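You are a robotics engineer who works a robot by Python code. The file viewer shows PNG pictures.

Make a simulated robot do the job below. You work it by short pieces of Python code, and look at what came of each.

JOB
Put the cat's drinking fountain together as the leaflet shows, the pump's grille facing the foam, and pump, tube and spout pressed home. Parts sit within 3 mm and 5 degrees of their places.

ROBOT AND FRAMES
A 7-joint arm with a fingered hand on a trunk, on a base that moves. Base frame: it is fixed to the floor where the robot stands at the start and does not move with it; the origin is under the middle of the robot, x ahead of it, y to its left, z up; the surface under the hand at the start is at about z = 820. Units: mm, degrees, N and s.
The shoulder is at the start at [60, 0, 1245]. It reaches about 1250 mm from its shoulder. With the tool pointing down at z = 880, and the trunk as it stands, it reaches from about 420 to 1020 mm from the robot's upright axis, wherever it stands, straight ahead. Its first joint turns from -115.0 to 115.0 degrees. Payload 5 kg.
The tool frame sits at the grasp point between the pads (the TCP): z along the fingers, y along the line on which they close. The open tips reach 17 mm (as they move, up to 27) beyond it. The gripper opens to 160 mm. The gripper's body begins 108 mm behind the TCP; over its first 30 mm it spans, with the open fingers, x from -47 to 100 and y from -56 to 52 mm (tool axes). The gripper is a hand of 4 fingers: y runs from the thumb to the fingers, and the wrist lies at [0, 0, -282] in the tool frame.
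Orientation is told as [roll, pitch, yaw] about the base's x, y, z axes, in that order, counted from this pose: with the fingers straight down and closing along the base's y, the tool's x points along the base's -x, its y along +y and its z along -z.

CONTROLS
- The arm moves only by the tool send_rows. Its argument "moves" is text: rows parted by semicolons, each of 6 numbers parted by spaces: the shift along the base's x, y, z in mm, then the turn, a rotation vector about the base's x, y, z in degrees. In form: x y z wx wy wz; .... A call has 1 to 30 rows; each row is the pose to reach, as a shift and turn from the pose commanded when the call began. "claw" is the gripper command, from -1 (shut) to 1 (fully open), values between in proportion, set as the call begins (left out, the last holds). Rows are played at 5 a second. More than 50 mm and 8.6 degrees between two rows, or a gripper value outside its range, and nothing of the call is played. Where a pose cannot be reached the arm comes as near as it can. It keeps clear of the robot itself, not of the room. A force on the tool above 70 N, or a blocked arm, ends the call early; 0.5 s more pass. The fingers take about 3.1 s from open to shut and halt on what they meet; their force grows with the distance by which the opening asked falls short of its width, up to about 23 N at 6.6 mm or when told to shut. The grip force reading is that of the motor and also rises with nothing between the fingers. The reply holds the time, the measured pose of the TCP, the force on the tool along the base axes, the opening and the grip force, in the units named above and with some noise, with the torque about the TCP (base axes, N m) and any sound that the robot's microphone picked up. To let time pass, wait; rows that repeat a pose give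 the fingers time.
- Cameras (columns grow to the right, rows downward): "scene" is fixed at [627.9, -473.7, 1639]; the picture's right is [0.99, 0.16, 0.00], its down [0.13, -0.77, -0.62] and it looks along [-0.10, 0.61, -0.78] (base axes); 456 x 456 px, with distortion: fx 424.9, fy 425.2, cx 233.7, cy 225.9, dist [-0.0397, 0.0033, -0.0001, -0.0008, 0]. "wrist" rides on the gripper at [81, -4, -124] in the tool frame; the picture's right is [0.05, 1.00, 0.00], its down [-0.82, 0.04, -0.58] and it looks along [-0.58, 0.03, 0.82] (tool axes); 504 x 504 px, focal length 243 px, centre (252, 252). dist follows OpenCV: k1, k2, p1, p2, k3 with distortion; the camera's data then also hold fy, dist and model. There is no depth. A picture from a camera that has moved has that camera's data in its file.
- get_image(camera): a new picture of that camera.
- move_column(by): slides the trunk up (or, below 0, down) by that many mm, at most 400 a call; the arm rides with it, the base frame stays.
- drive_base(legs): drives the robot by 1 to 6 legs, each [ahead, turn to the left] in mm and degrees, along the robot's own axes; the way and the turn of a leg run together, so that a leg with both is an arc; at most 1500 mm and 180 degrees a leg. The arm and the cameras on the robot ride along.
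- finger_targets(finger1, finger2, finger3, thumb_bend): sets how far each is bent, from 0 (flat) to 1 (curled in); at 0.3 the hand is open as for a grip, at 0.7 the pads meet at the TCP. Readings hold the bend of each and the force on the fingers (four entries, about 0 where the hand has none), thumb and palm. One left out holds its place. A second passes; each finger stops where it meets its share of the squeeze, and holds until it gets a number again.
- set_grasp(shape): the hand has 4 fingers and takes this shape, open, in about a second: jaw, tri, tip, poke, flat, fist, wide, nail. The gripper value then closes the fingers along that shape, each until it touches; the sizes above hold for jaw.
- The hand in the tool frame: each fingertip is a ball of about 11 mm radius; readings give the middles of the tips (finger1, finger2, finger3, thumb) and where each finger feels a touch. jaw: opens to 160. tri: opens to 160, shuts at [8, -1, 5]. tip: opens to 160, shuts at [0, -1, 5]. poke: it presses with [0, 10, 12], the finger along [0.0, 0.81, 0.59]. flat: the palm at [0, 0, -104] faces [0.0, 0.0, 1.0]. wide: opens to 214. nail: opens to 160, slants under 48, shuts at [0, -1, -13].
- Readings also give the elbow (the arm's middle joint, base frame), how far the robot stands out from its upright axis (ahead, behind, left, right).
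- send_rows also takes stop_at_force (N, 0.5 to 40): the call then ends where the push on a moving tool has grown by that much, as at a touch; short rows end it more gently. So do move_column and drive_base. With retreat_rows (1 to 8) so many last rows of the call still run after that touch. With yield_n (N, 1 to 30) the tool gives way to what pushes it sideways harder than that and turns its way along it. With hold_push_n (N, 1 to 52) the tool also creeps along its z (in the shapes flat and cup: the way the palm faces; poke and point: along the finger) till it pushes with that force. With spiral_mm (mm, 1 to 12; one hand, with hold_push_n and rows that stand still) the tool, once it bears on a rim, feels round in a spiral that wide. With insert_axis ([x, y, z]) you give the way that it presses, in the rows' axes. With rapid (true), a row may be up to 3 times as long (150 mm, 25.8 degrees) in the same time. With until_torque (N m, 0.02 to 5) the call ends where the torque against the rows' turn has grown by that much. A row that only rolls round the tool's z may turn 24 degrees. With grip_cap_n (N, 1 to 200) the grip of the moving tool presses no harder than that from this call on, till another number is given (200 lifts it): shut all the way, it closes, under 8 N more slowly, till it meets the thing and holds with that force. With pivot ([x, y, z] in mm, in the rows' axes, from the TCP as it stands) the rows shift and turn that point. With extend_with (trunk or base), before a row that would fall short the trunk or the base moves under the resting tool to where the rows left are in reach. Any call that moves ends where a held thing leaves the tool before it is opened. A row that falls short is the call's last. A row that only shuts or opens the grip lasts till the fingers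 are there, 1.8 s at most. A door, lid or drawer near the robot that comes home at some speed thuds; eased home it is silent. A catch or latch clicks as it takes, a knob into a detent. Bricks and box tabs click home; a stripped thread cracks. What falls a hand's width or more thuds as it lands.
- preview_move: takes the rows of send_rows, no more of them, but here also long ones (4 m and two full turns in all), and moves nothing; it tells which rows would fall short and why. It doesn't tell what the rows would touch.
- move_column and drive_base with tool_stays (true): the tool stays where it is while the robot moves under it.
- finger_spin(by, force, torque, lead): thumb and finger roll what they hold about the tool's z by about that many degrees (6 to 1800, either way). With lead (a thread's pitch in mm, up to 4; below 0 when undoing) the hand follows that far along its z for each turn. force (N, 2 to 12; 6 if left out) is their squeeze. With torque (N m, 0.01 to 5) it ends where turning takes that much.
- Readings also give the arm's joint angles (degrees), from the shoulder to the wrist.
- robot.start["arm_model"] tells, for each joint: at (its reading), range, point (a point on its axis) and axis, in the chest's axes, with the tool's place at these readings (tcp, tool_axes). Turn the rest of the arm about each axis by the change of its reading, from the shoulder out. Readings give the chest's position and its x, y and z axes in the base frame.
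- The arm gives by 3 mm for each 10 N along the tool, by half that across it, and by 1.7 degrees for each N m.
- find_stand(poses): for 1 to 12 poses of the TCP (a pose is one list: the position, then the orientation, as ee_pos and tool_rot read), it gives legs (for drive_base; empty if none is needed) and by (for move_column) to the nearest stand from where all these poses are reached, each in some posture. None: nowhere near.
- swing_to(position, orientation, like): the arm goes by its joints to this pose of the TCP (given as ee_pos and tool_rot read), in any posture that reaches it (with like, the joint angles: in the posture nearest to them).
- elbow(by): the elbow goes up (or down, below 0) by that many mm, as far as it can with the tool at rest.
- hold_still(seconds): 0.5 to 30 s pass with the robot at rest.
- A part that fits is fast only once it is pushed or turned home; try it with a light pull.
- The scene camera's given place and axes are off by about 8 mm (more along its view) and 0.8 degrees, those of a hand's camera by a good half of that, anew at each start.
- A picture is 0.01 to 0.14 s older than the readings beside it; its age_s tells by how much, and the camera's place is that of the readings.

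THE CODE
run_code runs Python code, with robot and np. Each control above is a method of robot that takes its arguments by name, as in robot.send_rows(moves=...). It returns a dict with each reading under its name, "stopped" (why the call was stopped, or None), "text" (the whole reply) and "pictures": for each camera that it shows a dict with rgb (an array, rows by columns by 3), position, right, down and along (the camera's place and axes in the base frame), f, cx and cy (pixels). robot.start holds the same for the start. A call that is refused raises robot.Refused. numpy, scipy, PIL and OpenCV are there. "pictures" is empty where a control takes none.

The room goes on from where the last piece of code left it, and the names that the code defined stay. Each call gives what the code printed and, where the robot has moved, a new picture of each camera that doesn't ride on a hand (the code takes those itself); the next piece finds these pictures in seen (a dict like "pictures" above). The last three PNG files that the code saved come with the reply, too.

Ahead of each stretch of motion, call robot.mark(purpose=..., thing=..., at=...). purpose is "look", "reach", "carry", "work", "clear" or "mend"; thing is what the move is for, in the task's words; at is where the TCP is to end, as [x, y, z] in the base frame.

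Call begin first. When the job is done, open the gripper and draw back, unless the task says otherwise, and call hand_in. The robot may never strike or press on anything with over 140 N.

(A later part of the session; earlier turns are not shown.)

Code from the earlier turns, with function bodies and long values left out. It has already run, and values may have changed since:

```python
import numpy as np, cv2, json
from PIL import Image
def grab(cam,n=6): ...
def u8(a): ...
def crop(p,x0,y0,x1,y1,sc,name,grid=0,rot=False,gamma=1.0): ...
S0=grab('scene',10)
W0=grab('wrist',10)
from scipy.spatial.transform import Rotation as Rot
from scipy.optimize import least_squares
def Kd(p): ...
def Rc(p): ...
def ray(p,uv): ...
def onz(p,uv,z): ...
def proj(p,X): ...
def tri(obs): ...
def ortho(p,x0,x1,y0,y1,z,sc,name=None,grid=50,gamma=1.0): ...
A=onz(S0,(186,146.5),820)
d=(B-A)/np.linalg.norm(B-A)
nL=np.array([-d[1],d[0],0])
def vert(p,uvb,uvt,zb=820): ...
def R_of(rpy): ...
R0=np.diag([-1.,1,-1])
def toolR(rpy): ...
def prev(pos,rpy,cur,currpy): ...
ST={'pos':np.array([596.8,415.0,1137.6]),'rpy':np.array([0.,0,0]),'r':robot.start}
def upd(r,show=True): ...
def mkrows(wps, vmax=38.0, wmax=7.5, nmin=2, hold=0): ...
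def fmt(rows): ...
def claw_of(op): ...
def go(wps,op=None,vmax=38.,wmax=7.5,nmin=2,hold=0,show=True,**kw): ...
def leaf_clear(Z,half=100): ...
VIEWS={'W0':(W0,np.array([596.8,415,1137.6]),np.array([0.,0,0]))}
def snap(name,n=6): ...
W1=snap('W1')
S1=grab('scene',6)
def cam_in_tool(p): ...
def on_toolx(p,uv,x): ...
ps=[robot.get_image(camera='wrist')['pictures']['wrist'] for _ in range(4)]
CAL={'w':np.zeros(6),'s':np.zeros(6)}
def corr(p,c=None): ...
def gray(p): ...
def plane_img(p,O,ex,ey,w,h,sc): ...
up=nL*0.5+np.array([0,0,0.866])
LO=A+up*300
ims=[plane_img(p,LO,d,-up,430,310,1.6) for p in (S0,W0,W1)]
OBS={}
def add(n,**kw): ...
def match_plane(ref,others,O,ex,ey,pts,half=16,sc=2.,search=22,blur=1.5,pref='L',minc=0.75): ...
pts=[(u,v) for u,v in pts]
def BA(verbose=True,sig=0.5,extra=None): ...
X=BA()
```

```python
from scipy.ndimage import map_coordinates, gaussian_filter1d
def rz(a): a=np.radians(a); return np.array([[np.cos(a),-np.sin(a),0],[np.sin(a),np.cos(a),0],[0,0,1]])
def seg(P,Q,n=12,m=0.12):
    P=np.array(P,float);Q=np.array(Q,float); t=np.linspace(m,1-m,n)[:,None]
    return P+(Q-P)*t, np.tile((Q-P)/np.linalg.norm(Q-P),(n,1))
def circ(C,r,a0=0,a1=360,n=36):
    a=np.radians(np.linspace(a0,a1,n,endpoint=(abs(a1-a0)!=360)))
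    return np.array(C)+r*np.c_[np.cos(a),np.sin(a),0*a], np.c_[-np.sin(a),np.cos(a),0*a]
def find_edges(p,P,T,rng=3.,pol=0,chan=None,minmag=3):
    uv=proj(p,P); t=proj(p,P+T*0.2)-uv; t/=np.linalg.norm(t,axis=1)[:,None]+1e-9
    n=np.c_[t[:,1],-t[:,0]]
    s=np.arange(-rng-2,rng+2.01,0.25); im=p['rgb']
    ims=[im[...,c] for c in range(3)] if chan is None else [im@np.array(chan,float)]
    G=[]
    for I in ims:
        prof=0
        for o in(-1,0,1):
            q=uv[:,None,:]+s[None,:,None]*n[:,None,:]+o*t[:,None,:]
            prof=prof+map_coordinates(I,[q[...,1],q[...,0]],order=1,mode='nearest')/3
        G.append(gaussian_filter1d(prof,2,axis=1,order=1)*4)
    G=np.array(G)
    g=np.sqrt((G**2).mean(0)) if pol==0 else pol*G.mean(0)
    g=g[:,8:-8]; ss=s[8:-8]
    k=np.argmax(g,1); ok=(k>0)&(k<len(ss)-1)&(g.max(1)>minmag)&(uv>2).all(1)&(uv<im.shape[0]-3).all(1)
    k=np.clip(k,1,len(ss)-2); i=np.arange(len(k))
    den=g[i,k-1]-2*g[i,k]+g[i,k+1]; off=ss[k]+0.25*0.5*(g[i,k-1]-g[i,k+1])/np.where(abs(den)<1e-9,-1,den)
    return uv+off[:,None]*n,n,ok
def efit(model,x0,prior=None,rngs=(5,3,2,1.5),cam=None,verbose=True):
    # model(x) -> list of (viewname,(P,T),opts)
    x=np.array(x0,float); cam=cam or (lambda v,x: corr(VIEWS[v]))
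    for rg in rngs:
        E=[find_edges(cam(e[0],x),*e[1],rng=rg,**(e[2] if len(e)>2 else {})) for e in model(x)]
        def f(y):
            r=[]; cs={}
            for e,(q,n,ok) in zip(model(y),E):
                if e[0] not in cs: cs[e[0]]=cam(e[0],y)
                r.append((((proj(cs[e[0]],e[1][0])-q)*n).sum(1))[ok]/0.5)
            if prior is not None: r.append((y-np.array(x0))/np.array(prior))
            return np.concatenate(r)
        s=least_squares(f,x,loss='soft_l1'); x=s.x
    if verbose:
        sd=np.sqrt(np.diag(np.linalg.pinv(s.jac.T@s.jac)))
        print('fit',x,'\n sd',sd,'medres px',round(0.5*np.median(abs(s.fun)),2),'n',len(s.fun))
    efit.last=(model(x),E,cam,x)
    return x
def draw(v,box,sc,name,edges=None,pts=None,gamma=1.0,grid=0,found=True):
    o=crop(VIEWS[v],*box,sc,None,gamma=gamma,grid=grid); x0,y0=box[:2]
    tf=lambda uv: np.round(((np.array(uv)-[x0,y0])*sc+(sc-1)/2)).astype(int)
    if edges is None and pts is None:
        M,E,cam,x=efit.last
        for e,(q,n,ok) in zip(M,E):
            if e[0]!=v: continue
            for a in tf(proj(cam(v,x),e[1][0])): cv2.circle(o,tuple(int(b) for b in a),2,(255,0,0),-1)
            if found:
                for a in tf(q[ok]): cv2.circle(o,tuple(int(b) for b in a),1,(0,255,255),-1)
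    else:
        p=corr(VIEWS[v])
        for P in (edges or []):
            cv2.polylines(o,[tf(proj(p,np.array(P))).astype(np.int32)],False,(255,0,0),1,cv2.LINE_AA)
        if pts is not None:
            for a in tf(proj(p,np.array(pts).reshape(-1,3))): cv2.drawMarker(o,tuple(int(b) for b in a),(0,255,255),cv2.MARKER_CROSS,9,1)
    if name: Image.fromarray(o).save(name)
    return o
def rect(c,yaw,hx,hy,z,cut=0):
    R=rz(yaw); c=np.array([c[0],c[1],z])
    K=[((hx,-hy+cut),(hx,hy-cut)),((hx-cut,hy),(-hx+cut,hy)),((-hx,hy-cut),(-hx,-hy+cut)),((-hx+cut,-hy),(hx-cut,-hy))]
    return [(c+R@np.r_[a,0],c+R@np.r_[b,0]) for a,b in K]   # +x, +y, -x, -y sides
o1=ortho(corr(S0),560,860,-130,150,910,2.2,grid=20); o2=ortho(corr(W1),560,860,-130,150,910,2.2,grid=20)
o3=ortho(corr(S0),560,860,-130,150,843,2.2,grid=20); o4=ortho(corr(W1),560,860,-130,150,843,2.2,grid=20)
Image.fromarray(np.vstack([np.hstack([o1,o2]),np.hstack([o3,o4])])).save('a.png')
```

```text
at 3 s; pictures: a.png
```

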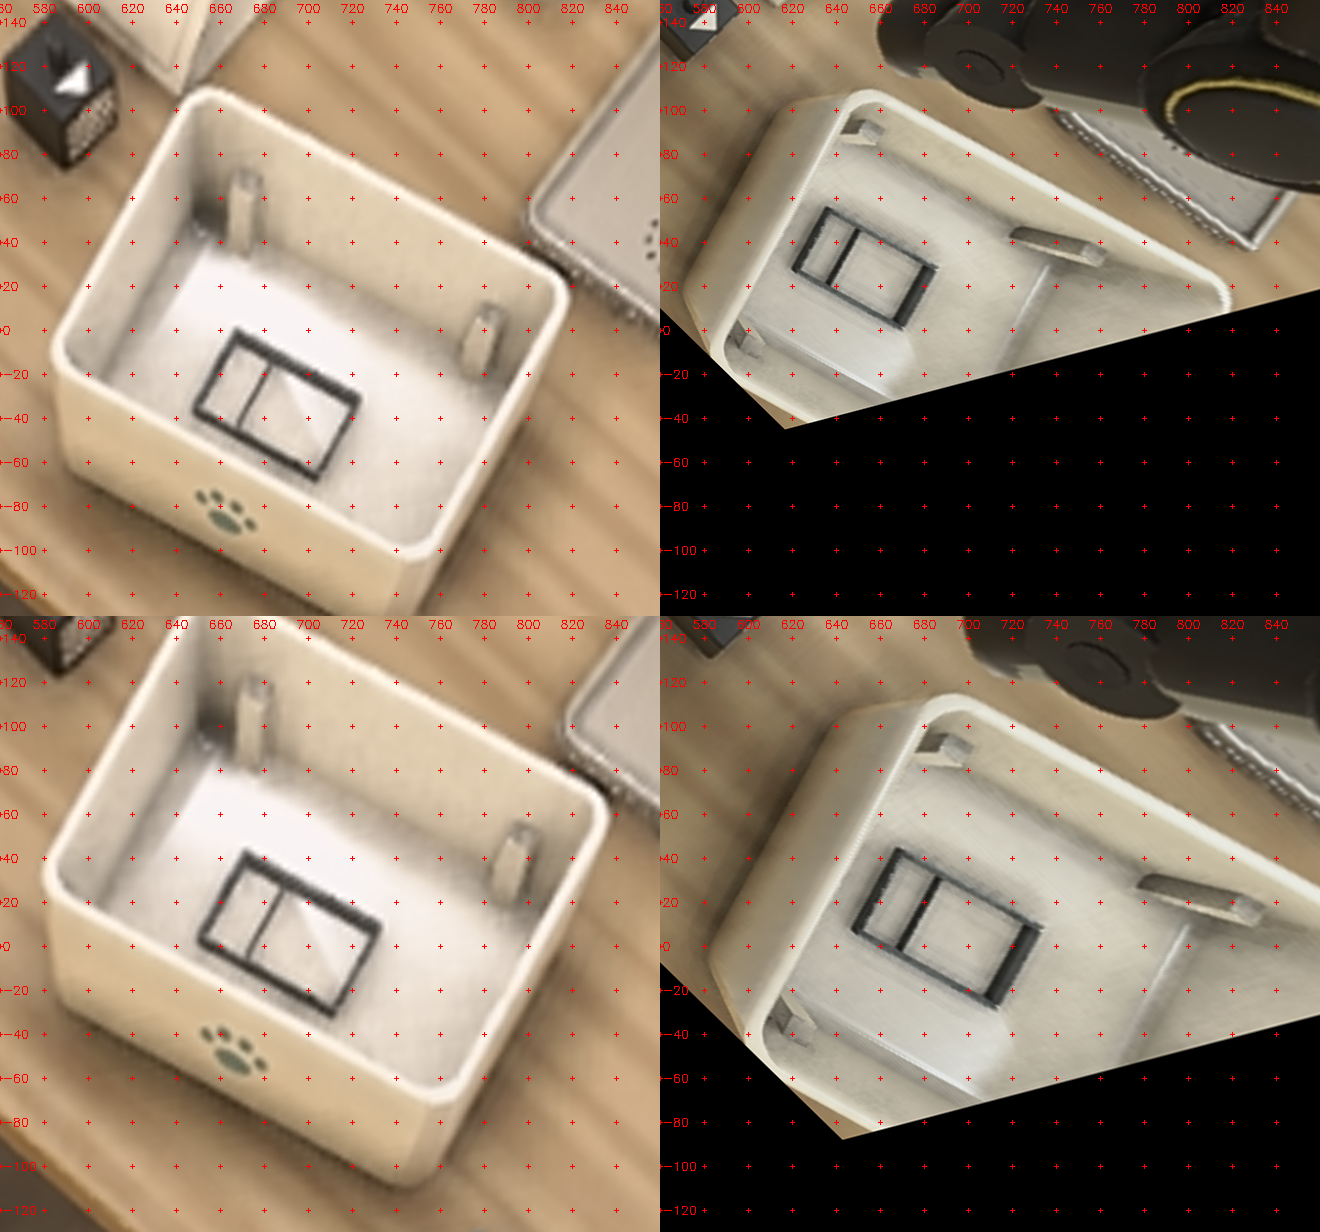

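```python
def m_rim(x):
    c,yaw,hx,hy,z,t=x[:2],x[2],x[3],x[4],x[5],x[6]
    o=rect(c,yaw,hx,hy,z,14); i=rect(c,yaw,hx-t,hy-t,z,12)
    E=[]
    for k in range(4):
        E.append(('S0',seg(*o[k],20,0.03),{'pol':0})); E.append(('S0',seg(*i[k],20,0.03),{'pol':0}))
    E+= [('W1',seg(*o[1],20,0.03)),('W1',seg(*i[1],20,0.03)),('W1',seg(*i[2],20,0.03)),('W1',seg(*o[2],20,0.03)),('W1',seg(*o[3],20,0.03)),('W1',seg(*i[3],20,0.03))]
    E+= [('W0',seg(*o[1],20,0.03)),('W0',seg(*i[1],20,0.03)),('W0',seg(*i[2],20,0.03)),('W0',seg(*o[0],20,0.03))]
    return E
xr=efit(m_rim,[701.5,3,-28.7,98,70.5,910.5,4],rngs=(2,1.5,1.5))
draw('W1',(0,0,200,260),5,'a.png'); draw('S0',(240,225,380,360),8,'b.png')
```

```text
fit [701.49   4.59 -28.95  99.47  71.14 911.56   4.89] 
 sd [0.09 0.09 0.07 0.1  0.09 0.14 0.11] medres px 0.23 n 234
at 3 s; pictures: a.png, b.png
```

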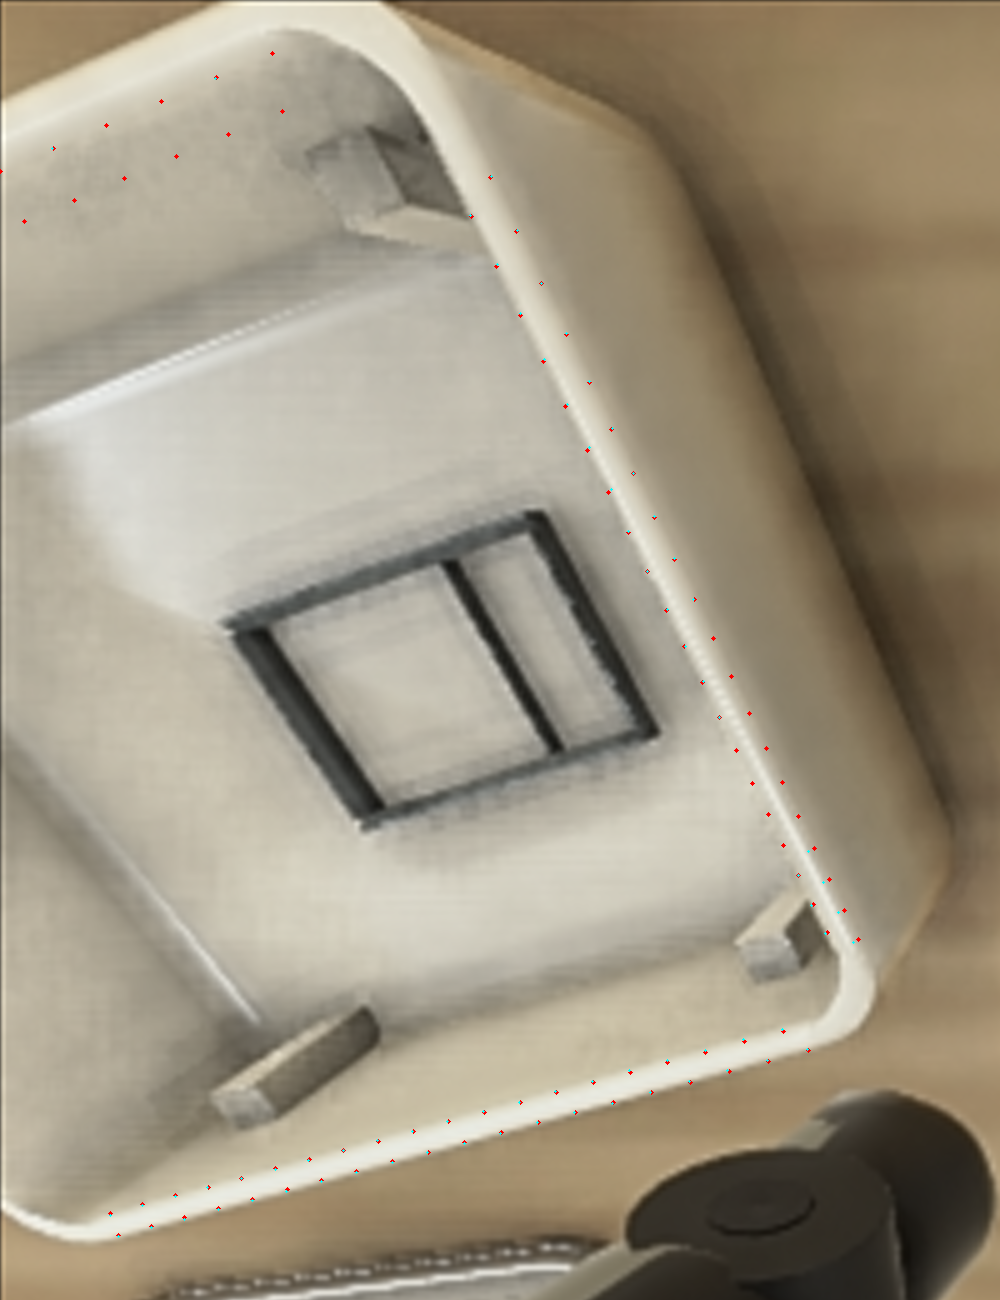

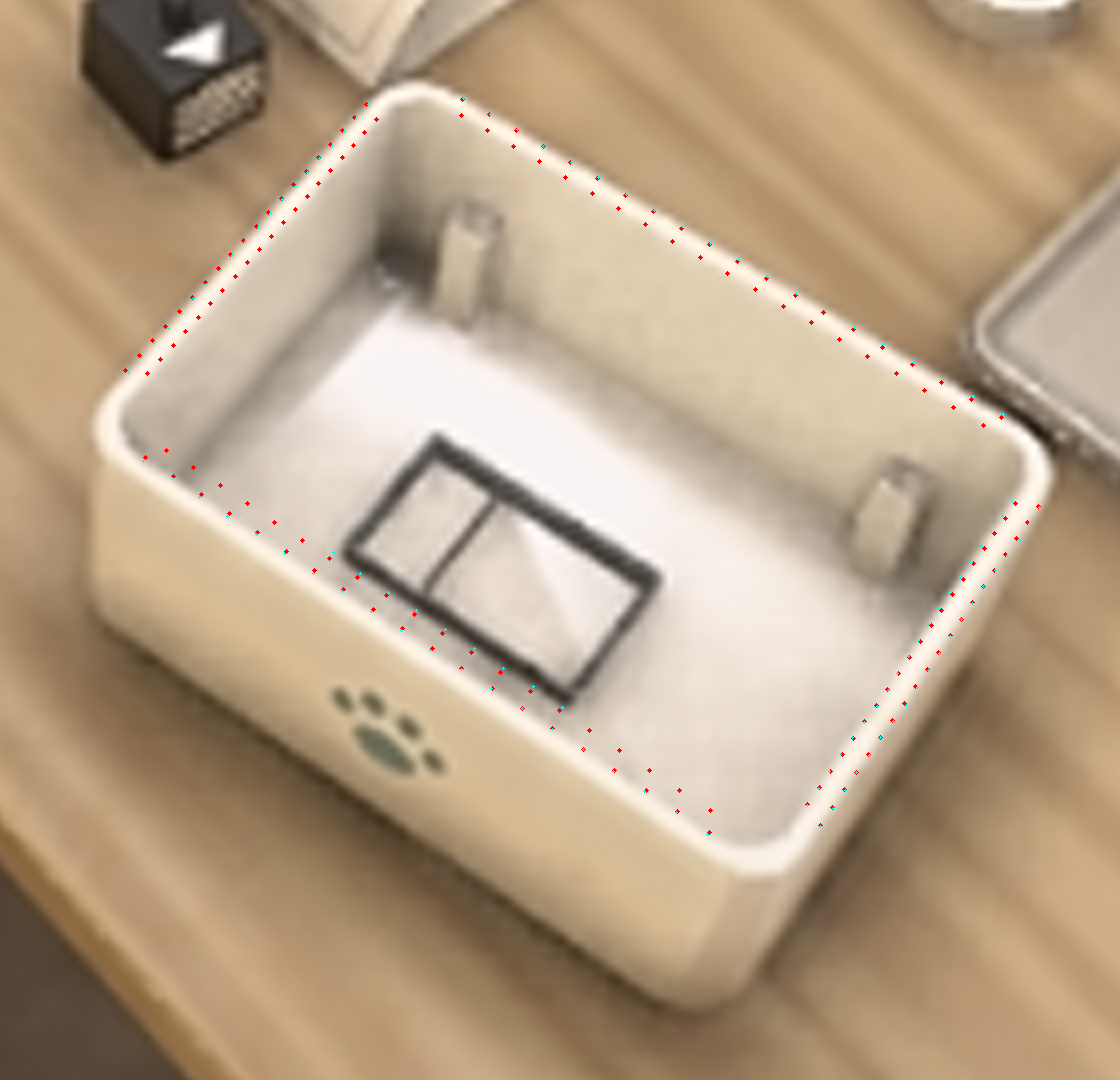

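```python
xr=efit(m_rim,[699.5,1.2,-28.9,99,75,911.5,4],rngs=(2,1.5,1.5))
draw('W1',(0,0,200,260),4,'a.png')
BC=xr[:2].copy(); BY=xr[2]
def toB(P): P=np.array(P,float); return rz(BY).T@(P-np.r_[BC,0])
def frB(P): return rz(BY)@np.array(P,float)+np.r_[BC,0]
for k in ('fr_pp','fr_pm','p1','p2','p3','p4'): print(k,toB(X[k]))
def orthoB(v,z,x0,x1,y0,y1,sc,name=None,grid=10,gamma=1.0,O=None,yaw=None):
    O=np.r_[BC,0] if O is None else np.r_[O[0],O[1],0]; yaw=BY if yaw is None else yaw
    p=corr(VIEWS[v]) if isinstance(v,str) else v
    q=dict(p); R=rz(yaw).T
    q['position']=R@(p['position']-O)
    for k in('right','down','along'): q[k]=R@p[k]
    return ortho(q,x0,x1,y0,y1,z,sc,name,grid,gamma)
o=[orthoB(v,z,-60,40,-35,35,6.5) for z in(843,835) for v in('S0','W1')]
Image.fromarray(np.vstack([np.hstack(o[:2]),np.hstack(o[2:])])).save('b.png')
crop(S0,325,355,360,400,20,'c.png',grid=5)
```

```text
fit [699.87   1.87 -28.86  99.51  74.19 911.83   4.72] 
 sd [0.09 0.08 0.07 0.11 0.09 0.14 0.1 ] medres px 0.24 n 244
fr_pp [ 25.91  22.36 842.99]
fr_pm [ 25.84 -21.21 843.28]
p1 [-203.86   72.64  859.35]
p2 [-163.54   59.57  859.15]
p3 [-152.73   94.25  858.96]
p4 [-192.91  106.96  859.07]
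at 3 s; pictures: a.png, b.png, c.png
```

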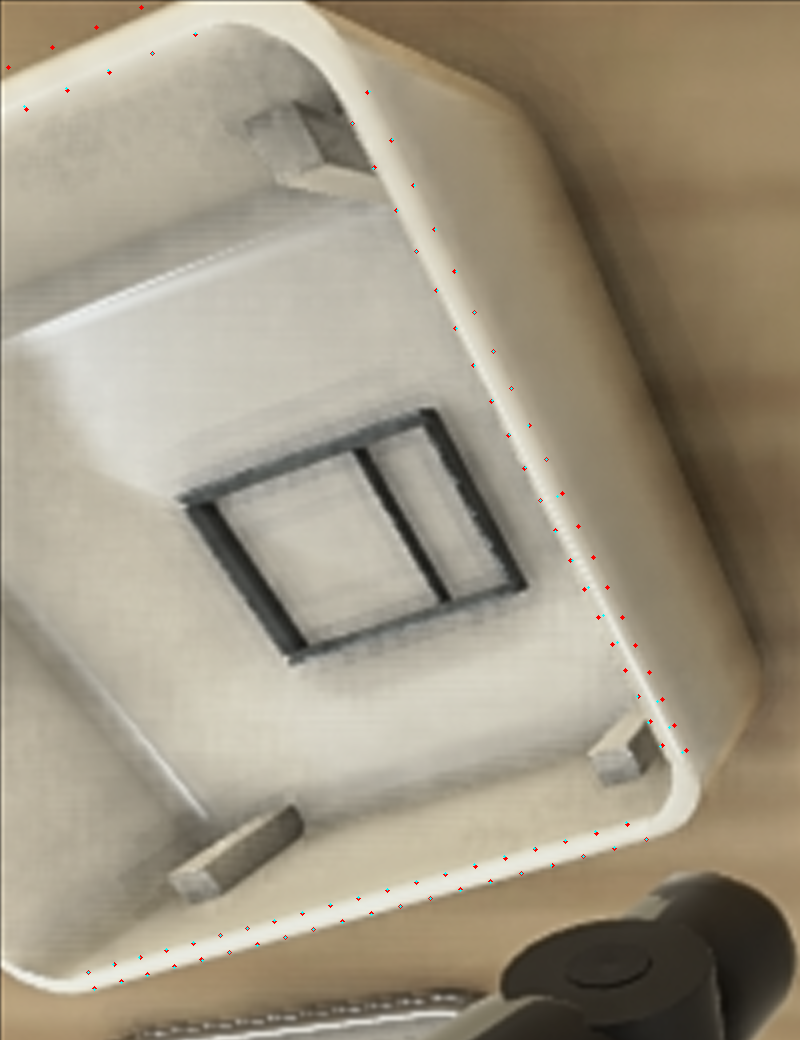

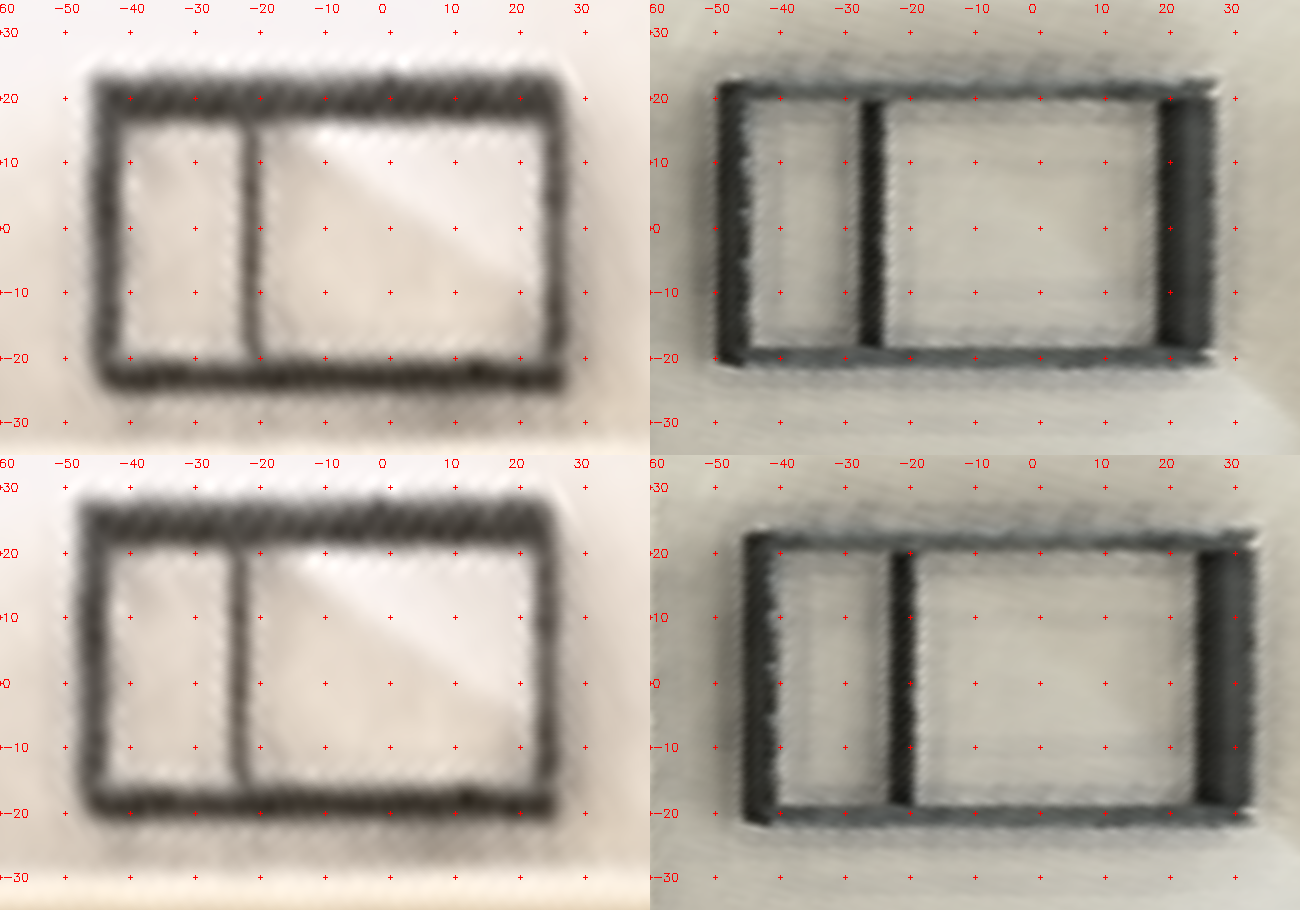

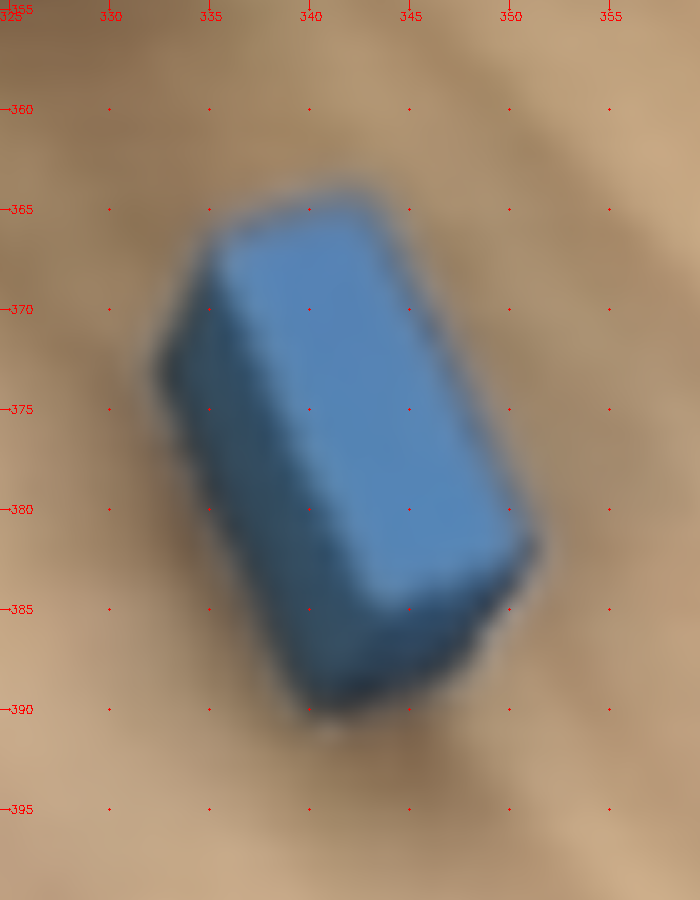

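```python
robot.mark(purpose='reach',thing='pump',at=[584,161,856])
go([([583.5,161.5,915],43.4)],op=55,vmax=25,hold=1)
W2=snap('W2'); S2=grab('scene',6); VIEWS['S2']=S2
print(W2['position'],cam_in_tool(W2)[0])
pp=[X[k] for k in('p1','p2','p3','p4','p1')]
draw('W2',(0,0,504,504),2.4,'a.png',edges=[pp],grid=50)
crop(S2,220,150,320,260,10,'b.png',grid=10)
draw('W2',(210,140,320,240),10,'c.png',edges=[pp],grid=10,gamma=0.6)
```

```text
stopped: None
time_s: 4.4
ee_pos: [584.0, 160.7, 917.9]
tool_rot: [-0.4, 0.1, 43.7]
wrist_force: [0.2, 0.4, 0.2]
ft_torque: [0.01, 0.01, 0.0]
opening: 54.8
gripper_force: 0.0
bend: [0.56, 0.56, 0.56, 0.56]
finger forces: [0.0, 0.0, 0.0, 0.1, 0.0, 0.1]
fingertips: [[30.0, 38.2, 5.1], [0.2, 38.2, 6.0], [-30.0, 38.0, 5.9], [0.5, -40.1, 3.7]]
joint angles: [3.0, 40.6, 24.4, 121.0, -38.7, 26.0, -82.0]
elbow: [412.3, -2.8, 1600.1]
joints allow a turn about the tool's z of: [350.0, -110.0]
chest position: [-0.2, -0.9, 1245.0]
[ 527.5  103.4 1042.1] [  80.65   -3.26 -124.04]
at 4 s; pictures: scene, a.png, b.png, c.png
```

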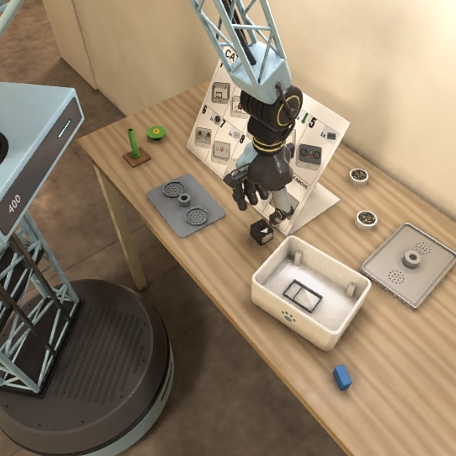

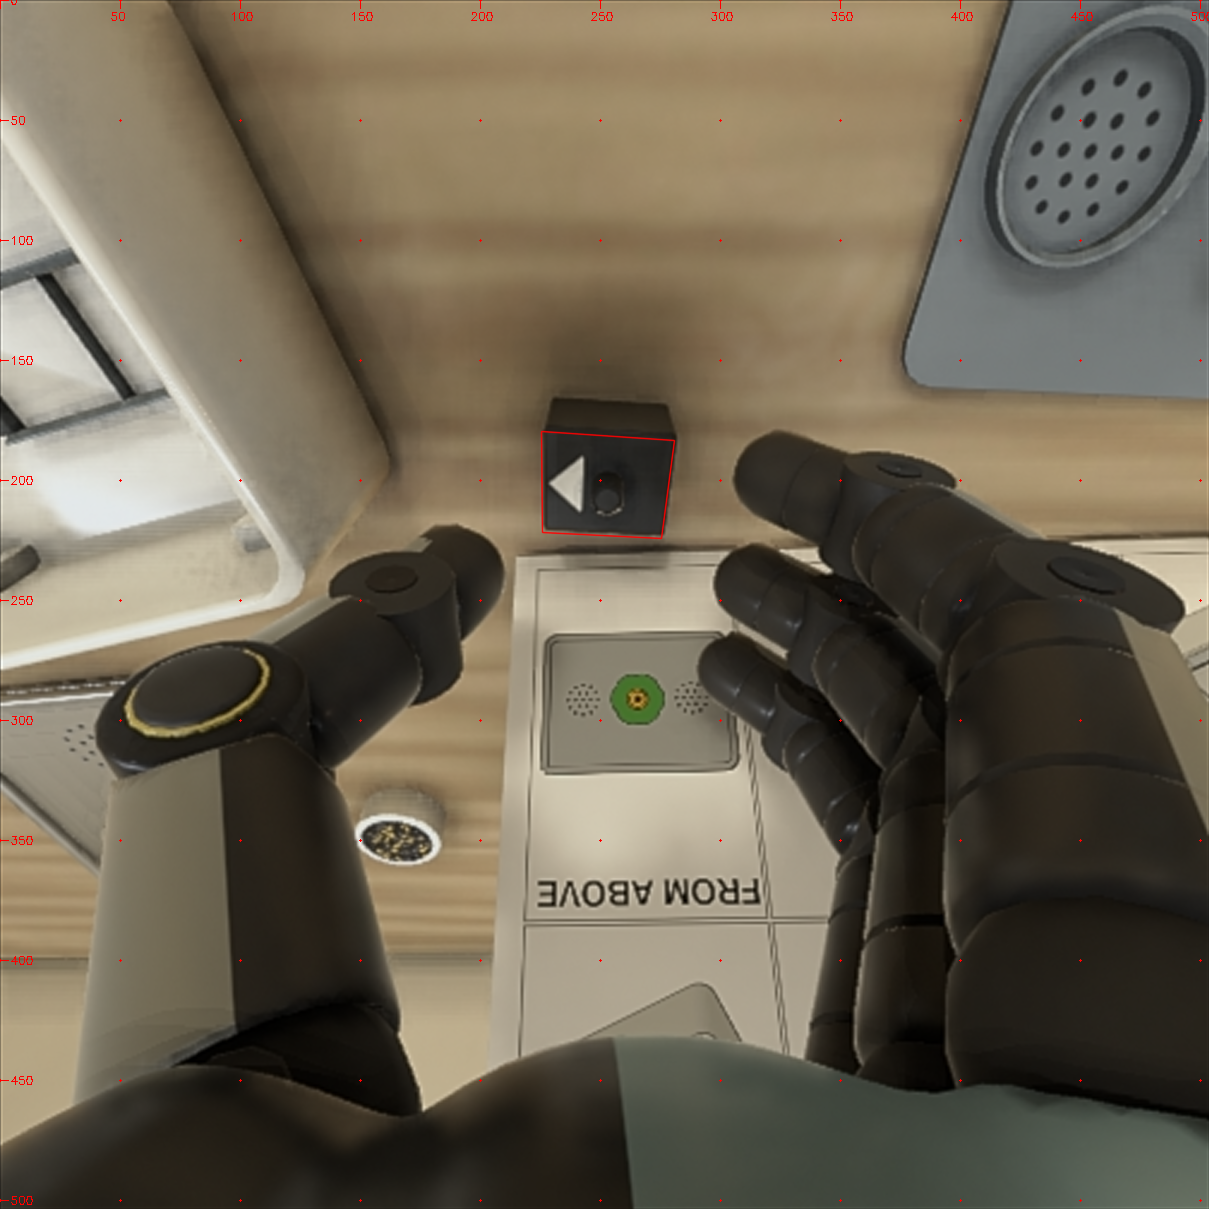

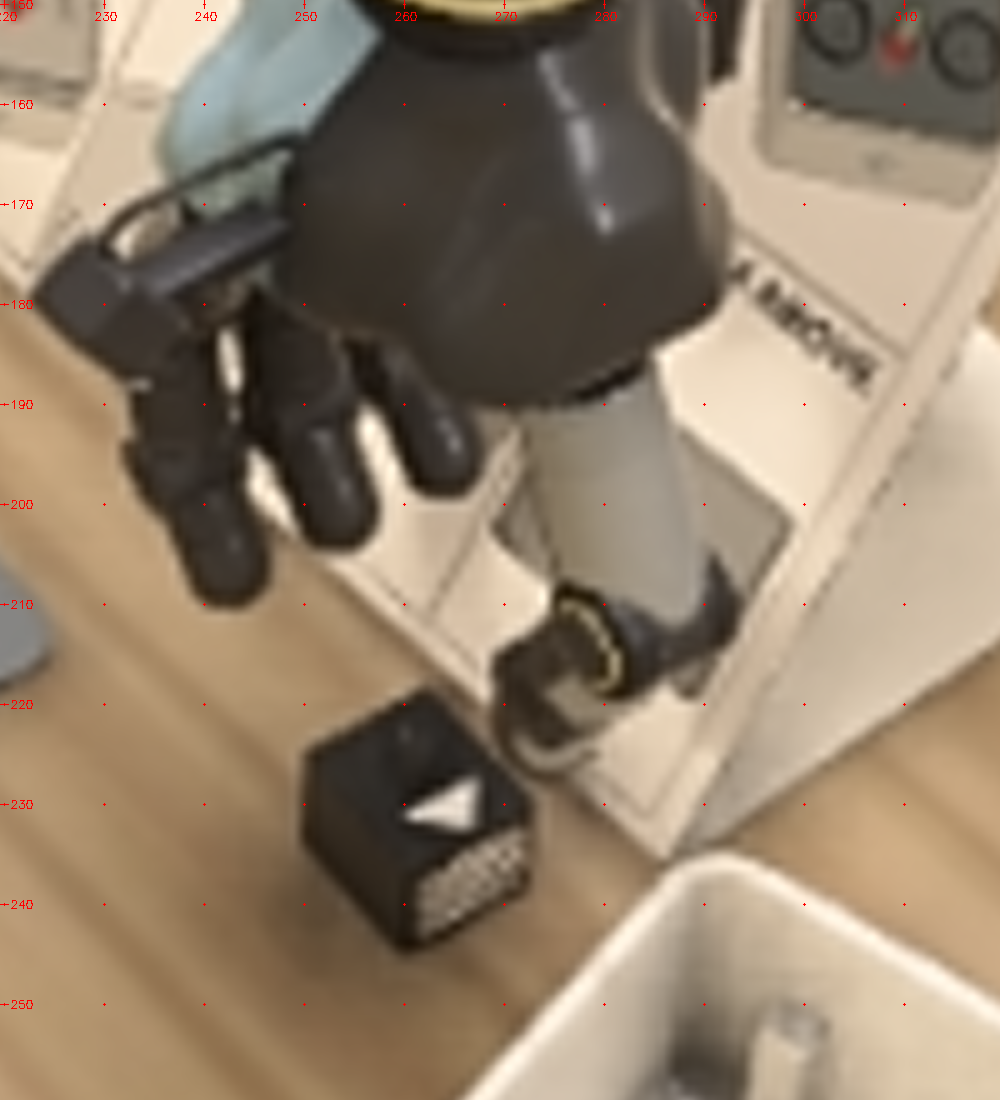

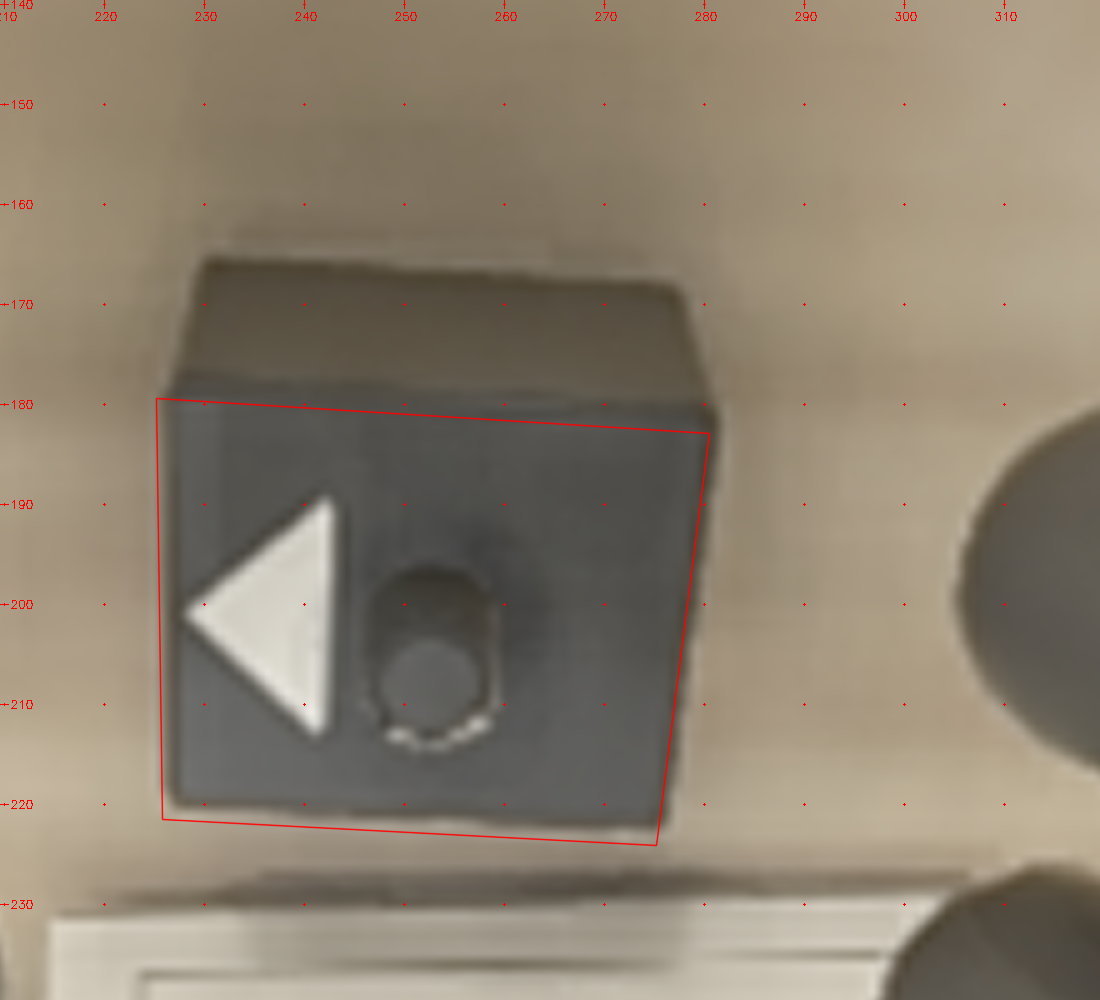

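```python
RCT=toolR([0,0,0]).T@Rc(W0); TCT=np.array([81.3,-3.7,-124.4])
def tcp_of(p):
    R=Rc(p)@RCT.T; return p['position']-R@TCT, Rot.from_matrix(R@R0).as_euler('xyz',degrees=True), R
for v in('W0','W1','W2'): print(v,tcp_of(VIEWS[v])[:2],VIEWS[v]['tcp'],VIEWS[v]['rpy'])
def sync():
    p=robot.get_image(camera='wrist')['pictures']['wrist']; ST['pos'],ST['rpy'],_=tcp_of(p); return ST['pos'],ST['rpy']
def snap(name,n=6):
    p=grab('wrist',n); ST['pos'],ST['rpy'],_=tcp_of(p)
    p['tcp']=ST['pos'].copy(); p['rpy']=ST['rpy'].copy(); p['tips']=np.array(ST['r']['fingertips']); VIEWS[name]=p
    print(name,'tcp',p['tcp'],p['rpy']); return p
for v in('W0','W1','W2'): VIEWS[v]['tcp'],VIEWS[v]['rpy'],_=tcp_of(VIEWS[v])
sync()
def blob(v,uv,r=4,dark=True):
    g=gray(VIEWS[v]); uv=np.array(uv,float)
    for _ in range(4):
        xs=np.arange(-r,r+.01,.5); U,V=np.meshgrid(xs,xs); m=U**2+V**2<=r*r
        I=map_coordinates(g,[uv[1]+V,uv[0]+U],order=1)
        ring=m&(U**2+V**2>(r-1)**2); bg=np.median(I[ring])
        w=(bg-I) if dark else (I-bg); w=np.clip(w-0.25*w[m].max(),0,None)*m
        uv=uv+np.array([(w*U).sum(),(w*V).sum()])/w.sum()
    return uv
add('p1',W2=(281.4,180.5)); add('p2',W2=(226.3,177.5)); add('p3',W2=(226.5,220.3)); add('p4',W2=(276.3,222.6))
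add('b1',W2=(277.8,168)); add('b2',W2=(229.8,165.2)); add('tc',W2=(237.4,201.0))
for n,a,b in [('trayhole',(404,68),(454,62.5)),('th1',(410.5,46.5),(466.5,32)),('th2',(388,67.5),(431.5,61.5)),('th3',(398,87.5),(443,90)),('th4',(420,68.3),(476,63.7))]:
    add(n,W1=blob('W1',a),W2=blob('W2',b,4.5))
X=BA(False)
Ls=np.array([X[n] for n in X if n[0] in 'LM']); c=Ls.mean(0); nn=np.linalg.svd(Ls-c)[2][2]; nn*=np.sign(nn[2]); print(c,nn,np.std((Ls-c)@nn))
d=np.cross([0,0,1],nn); d/=np.linalg.norm(d); d*=np.sign(d[0]); up=np.cross(nn,d); up*=np.sign(up[2]); nL=np.array([-d[1],d[0],0])
def onplane(p,uv,c,n):
    v=ray(p,uv)[0]; return p['position']+v*((c-p['position'])@n)/(v@n)
A=onplane(corr(S0),(186,146.5),c,nn); B=onplane(corr(S0),(286.5,235.5),c,nn); TR=onplane(corr(S0),(350,123),c,nn); print(A,B,TR)
u0=lambda P: ((P-A)@d,-(P-A)@up)
Cs=[onplane(corr(W2),uv,c,nn) for uv in[(265,291),(243,291),(288,290),(245,371),(295,371),(232,312),(300,312)]]
match_plane('W1',['W2','W0'],A,d,-up,[u0(P) for P in Cs],half=11,sc=3,search=6,blur=0.8,pref='N')
X=BA()
for s_,w_,a,b in [('S2','W2',(278.5,213.7),(82,288)),('S1','W1',(285.3,190.7),(71,291))]:
    P,e=tri([(corr(VIEWS[s_]),a),(corr(VIEWS[w_]),b)]); t,_,R=tcp_of(VIEWS[w_]); print('ring in tool',R.T@(P-t),e)
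```

```text
W0 (array([ 596.4,  415.3, 1137.9]), array([0., 0., 0.])) [ 596.8  415.  1137.6] [0. 0. 0.]
W1 (array([ 590.1 ,  151.8 , 1000.69]), array([ 0.21, -0.12, 42.74])) [589.6 152.2 998.5] [ 0.2  0.  42.7]
W2 (array([584.32, 161.62, 917.68]), array([-0.39,  0.  , 43.68])) [584.  160.7 917.9] [-0.4  0.1 43.7]
w [-0.16 -2.29 -1.41 -0.08  0.19 -0.01] [2.03 2.72 3.33 0.19 0.18 0.21]
s [-3.25 -5.36  7.3   0.4  -0.33 -0.26] [3.96 4.8  5.06 0.29 0.23 0.21]
rms 0.4053014180871394
[577.79 347.31 988.64] [-0.58 -0.65  0.5 ] 0.19018277977417364
[327.53 444.22 826.19] [642.79 166.74 829.19] [ 740.24  279.49 1087.72]
N0 W2 0.97 -0.4 1.3
N0 W0 0.91 -0.4 1.1
N1 W2 0.86 -0.5 1.2
N1 W0 0.86 -0.4 0.9
N2 W0 0.85 -0.6 0.3
N3 W2 0.91 -0.4 1.3
N3 W0 0.78 -1.8 0.8
N4 W2 0.82 -0.2 1.4
N5 W2 0.96 -0.4 1.8
N5 W0 0.94 -0.5 1.6
N6 W0 0.89 -0.4 0.8
w [ 0.42 -2.72 -1.7  -0.04  0.16 -0.06] [1.98 2.7  3.29 0.18 0.17 0.21]
s [-3.34 -5.32  6.54  0.39 -0.37 -0.25] [3.94 4.76 4.86 0.29 0.23 0.2 ]
rms 0.39122084203935503
p1 [553.22 162.85 855.52] {'S0': [np.float64(-0.3), np.float64(-0.3)], 'W0': [np.float64(0.1), np.float64(-0.2)], 'W1': [np.float64(-0.0), np.float64(-0.9)], 'W2': [np.float64(-0.4), np.float64(0.7)]}
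p2 [582.67 131.76 855.47] {'S0': [np.float64(-0.3), np.float64(-0.3)], 'W0': [np.float64(0.1), np.float64(0.5)], 'W1': [np.float64(0.3), np.float64(-0.9)], 'W2': [np.float64(-0.4), np.float64(0.4)]}
p3 [609.25 157.22 855.73] {'S0': [np.float64(0.2), np.float64(-0.5)], 'W0': [np.float64(-0.0), np.float64(0.4)], 'W1': [np.float64(0.1), np.float64(-0.6)], 'W2': [np.float64(-0.2), np.float64(0.2)]}
p4 [579.67 188.1  855.78] {'S0': [np.float64(0.1), np.float64(-0.1)], 'W0': [np.float64(-0.0), np.float64(0.0)], 'W1': [np.float64(0.4), np.float64(-0.5)], 'W2': [np.float64(-0.4), np.float64(0.3)]}
b1 [553.3  162.87 821.37] {'S0': [np.float64(-0.2), np.float64(0.0)], 'W0': [np.float64(-0.0), np.float64(-0.2)], 'W1': [np.float64(0.1), np.float64(-0.2)], 'W2': [np.float64(-0.4), np.float64(0.3)]}
b2 [582.28 131.41 823.88] {'S0': [np.float64(-0.6), np.float64(0.3)], 'W1': [np.float64(0.5), np.float64(-0.3)], 'W2': [np.float64(-0.5), np.float64(0.4)]}
tc [589.56 150.83 857.06] {'S0': [np.float64(-0.3), np.float64(0.1)], 'W0': [np.float64(-0.0), np.float64(0.2)], 'W1': [np.float64(0.3), np.float64(-0.4)], 'W2': [np.float64(-0.3), np.float64(0.4)]}
trayhole [414.97 190.8  823.89] {'S0': [np.float64(0.1), np.float64(0.4)], 'W1': [np.float64(0.1), np.float64(-0.0)], 'W2': [np.float64(-0.0), np.float64(0.0)]}
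traycol [374.61 231.25 845.63] {'S0': [np.float64(0.1), np.float64(0.1)], 'W1': [np.float64(0.3), np.float64(-0.2)]}
fr_pp [732.2    6.7  838.96] {'S0': [np.float64(0.2), np.float64(0.4)], 'W0': [np.float64(-0.9), np.float64(0.9)], 'W1': [np.float64(1.1), np.float64(-0.6)]}
fr_pm [711.   -31.89 839.23] {'S0': [np.float64(0.4), np.float64(-0.3)], 'W0': [np.float64(0.0), np.float64(0.3)], 'W1': [np.float64(0.6), np.float64(-0.8)]}
filtA [813.74 394.93 838.54] {'S0': [np.float64(0.0), np.float64(-0.0)], 'W0': [np.float64(-0.0), np.float64(0.1)]}
filtB [830.75 244.95 841.49] {'S0': [np.float64(0.0), np.float64(-0.1)], 'W1': [np.float64(0.1), np.float64(-0.5)]}
th1 [402.36 180.14 821.7 ] {'W1': [np.float64(0.3), np.float64(-0.1)], 'W2': [np.float64(-0.3), np.float64(0.0)]}
th2 [425.27 180.03 821.48] {'W1': [np.float64(0.3), np.float64(-0.1)], 'W2': [np.float64(-0.3), np.float64(0.0)]}
th3 [425.65 202.89 821.95] {'W1': [np.float64(0.3), np.float64(-0.1)], 'W2': [np.float64(-0.2), np.float64(0.0)]}
th4 [402.58 203.16 821.74] {'W1': [np.float64(0.3), np.float64(-0.1)], 'W2': [np.float64(-0.2), np.float64(0.0)]}
ring in tool [ 15.8  -64.41 -57.01] [array([-0.2,  0.4]), array([0.3, 2.4])]
ring in tool [ 15.65 -67.89 -58.28] [array([-0.2,  0.3]), array([0.2, 1.7])]
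at 4 s; pictures: none, as the robot has not moved
```

```python
def toolcam(p,c=None):
    q=corr(p,c); t,_,R=tcp_of(p); o=dict(q)
    o['position']=R.T@(q['position']-t)
    for k in('right','down','along'): o[k]=R.T@q[k]
    return o
def sph(cam,C,r,a0,a1,n=14):
    v=np.array(C)-cam['position']; D=np.linalg.norm(v); v/=D
    e1=cam['right']-v*(cam['right']@v); e1/=np.linalg.norm(e1); e2=np.cross(v,e1)
    a=np.radians(np.linspace(a0,a1,n))[:,None]
    rr=r*np.sqrt(1-(r/D)**2)
    return C-v*r*r/D+rr*(np.cos(a)*e1+np.sin(a)*e2), -np.sin(a)*e1+np.cos(a)*e2
TIP={'W1':[[30,45.2,5.8],[0,45.2,5.8],[-30,45.2,5.8],[0,-46.7,3.8]],'W2':[[30,38.2,5.7],[0,38.2,5.7],[-30,38.2,5.7],[0,-40,3.7]],'W0':[[30,90.3,7],[0,90.3,7],[-30,90.3,7],[0,-92,3.5]]}
cw0=CAL['w'].copy()
def cam_t(v,x): return toolcam(VIEWS[v],np.r_[x[:3],cw0[3:]])
def m_tips(x):
    E=[]
    for v in ('W0','W1','W2'):
        c=cam_t(v,x)
        for i,C in enumerate(TIP[v]):
            a=(140,280) if i<3 else (-100,20)
            E.append((v,sph(c,np.array(C,float),x[3] if i<3 else x[4],*a)))
    return E
xt=efit(m_tips,list(cw0[:3])+[11,11],cam=cam_t,rngs=(7,5,3,2))
draw('W2',(150,160,380,320),6,'a.png'); draw('W0',(40,160,480,320),3,'b.png')
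```

```text
fit [-1.6  -1.59  0.89 10.42 12.79] 
 sd [0.1  0.08 0.2  0.09 0.1 ] medres px 0.29 n 167
at 4 s; pictures: a.png, b.png
```

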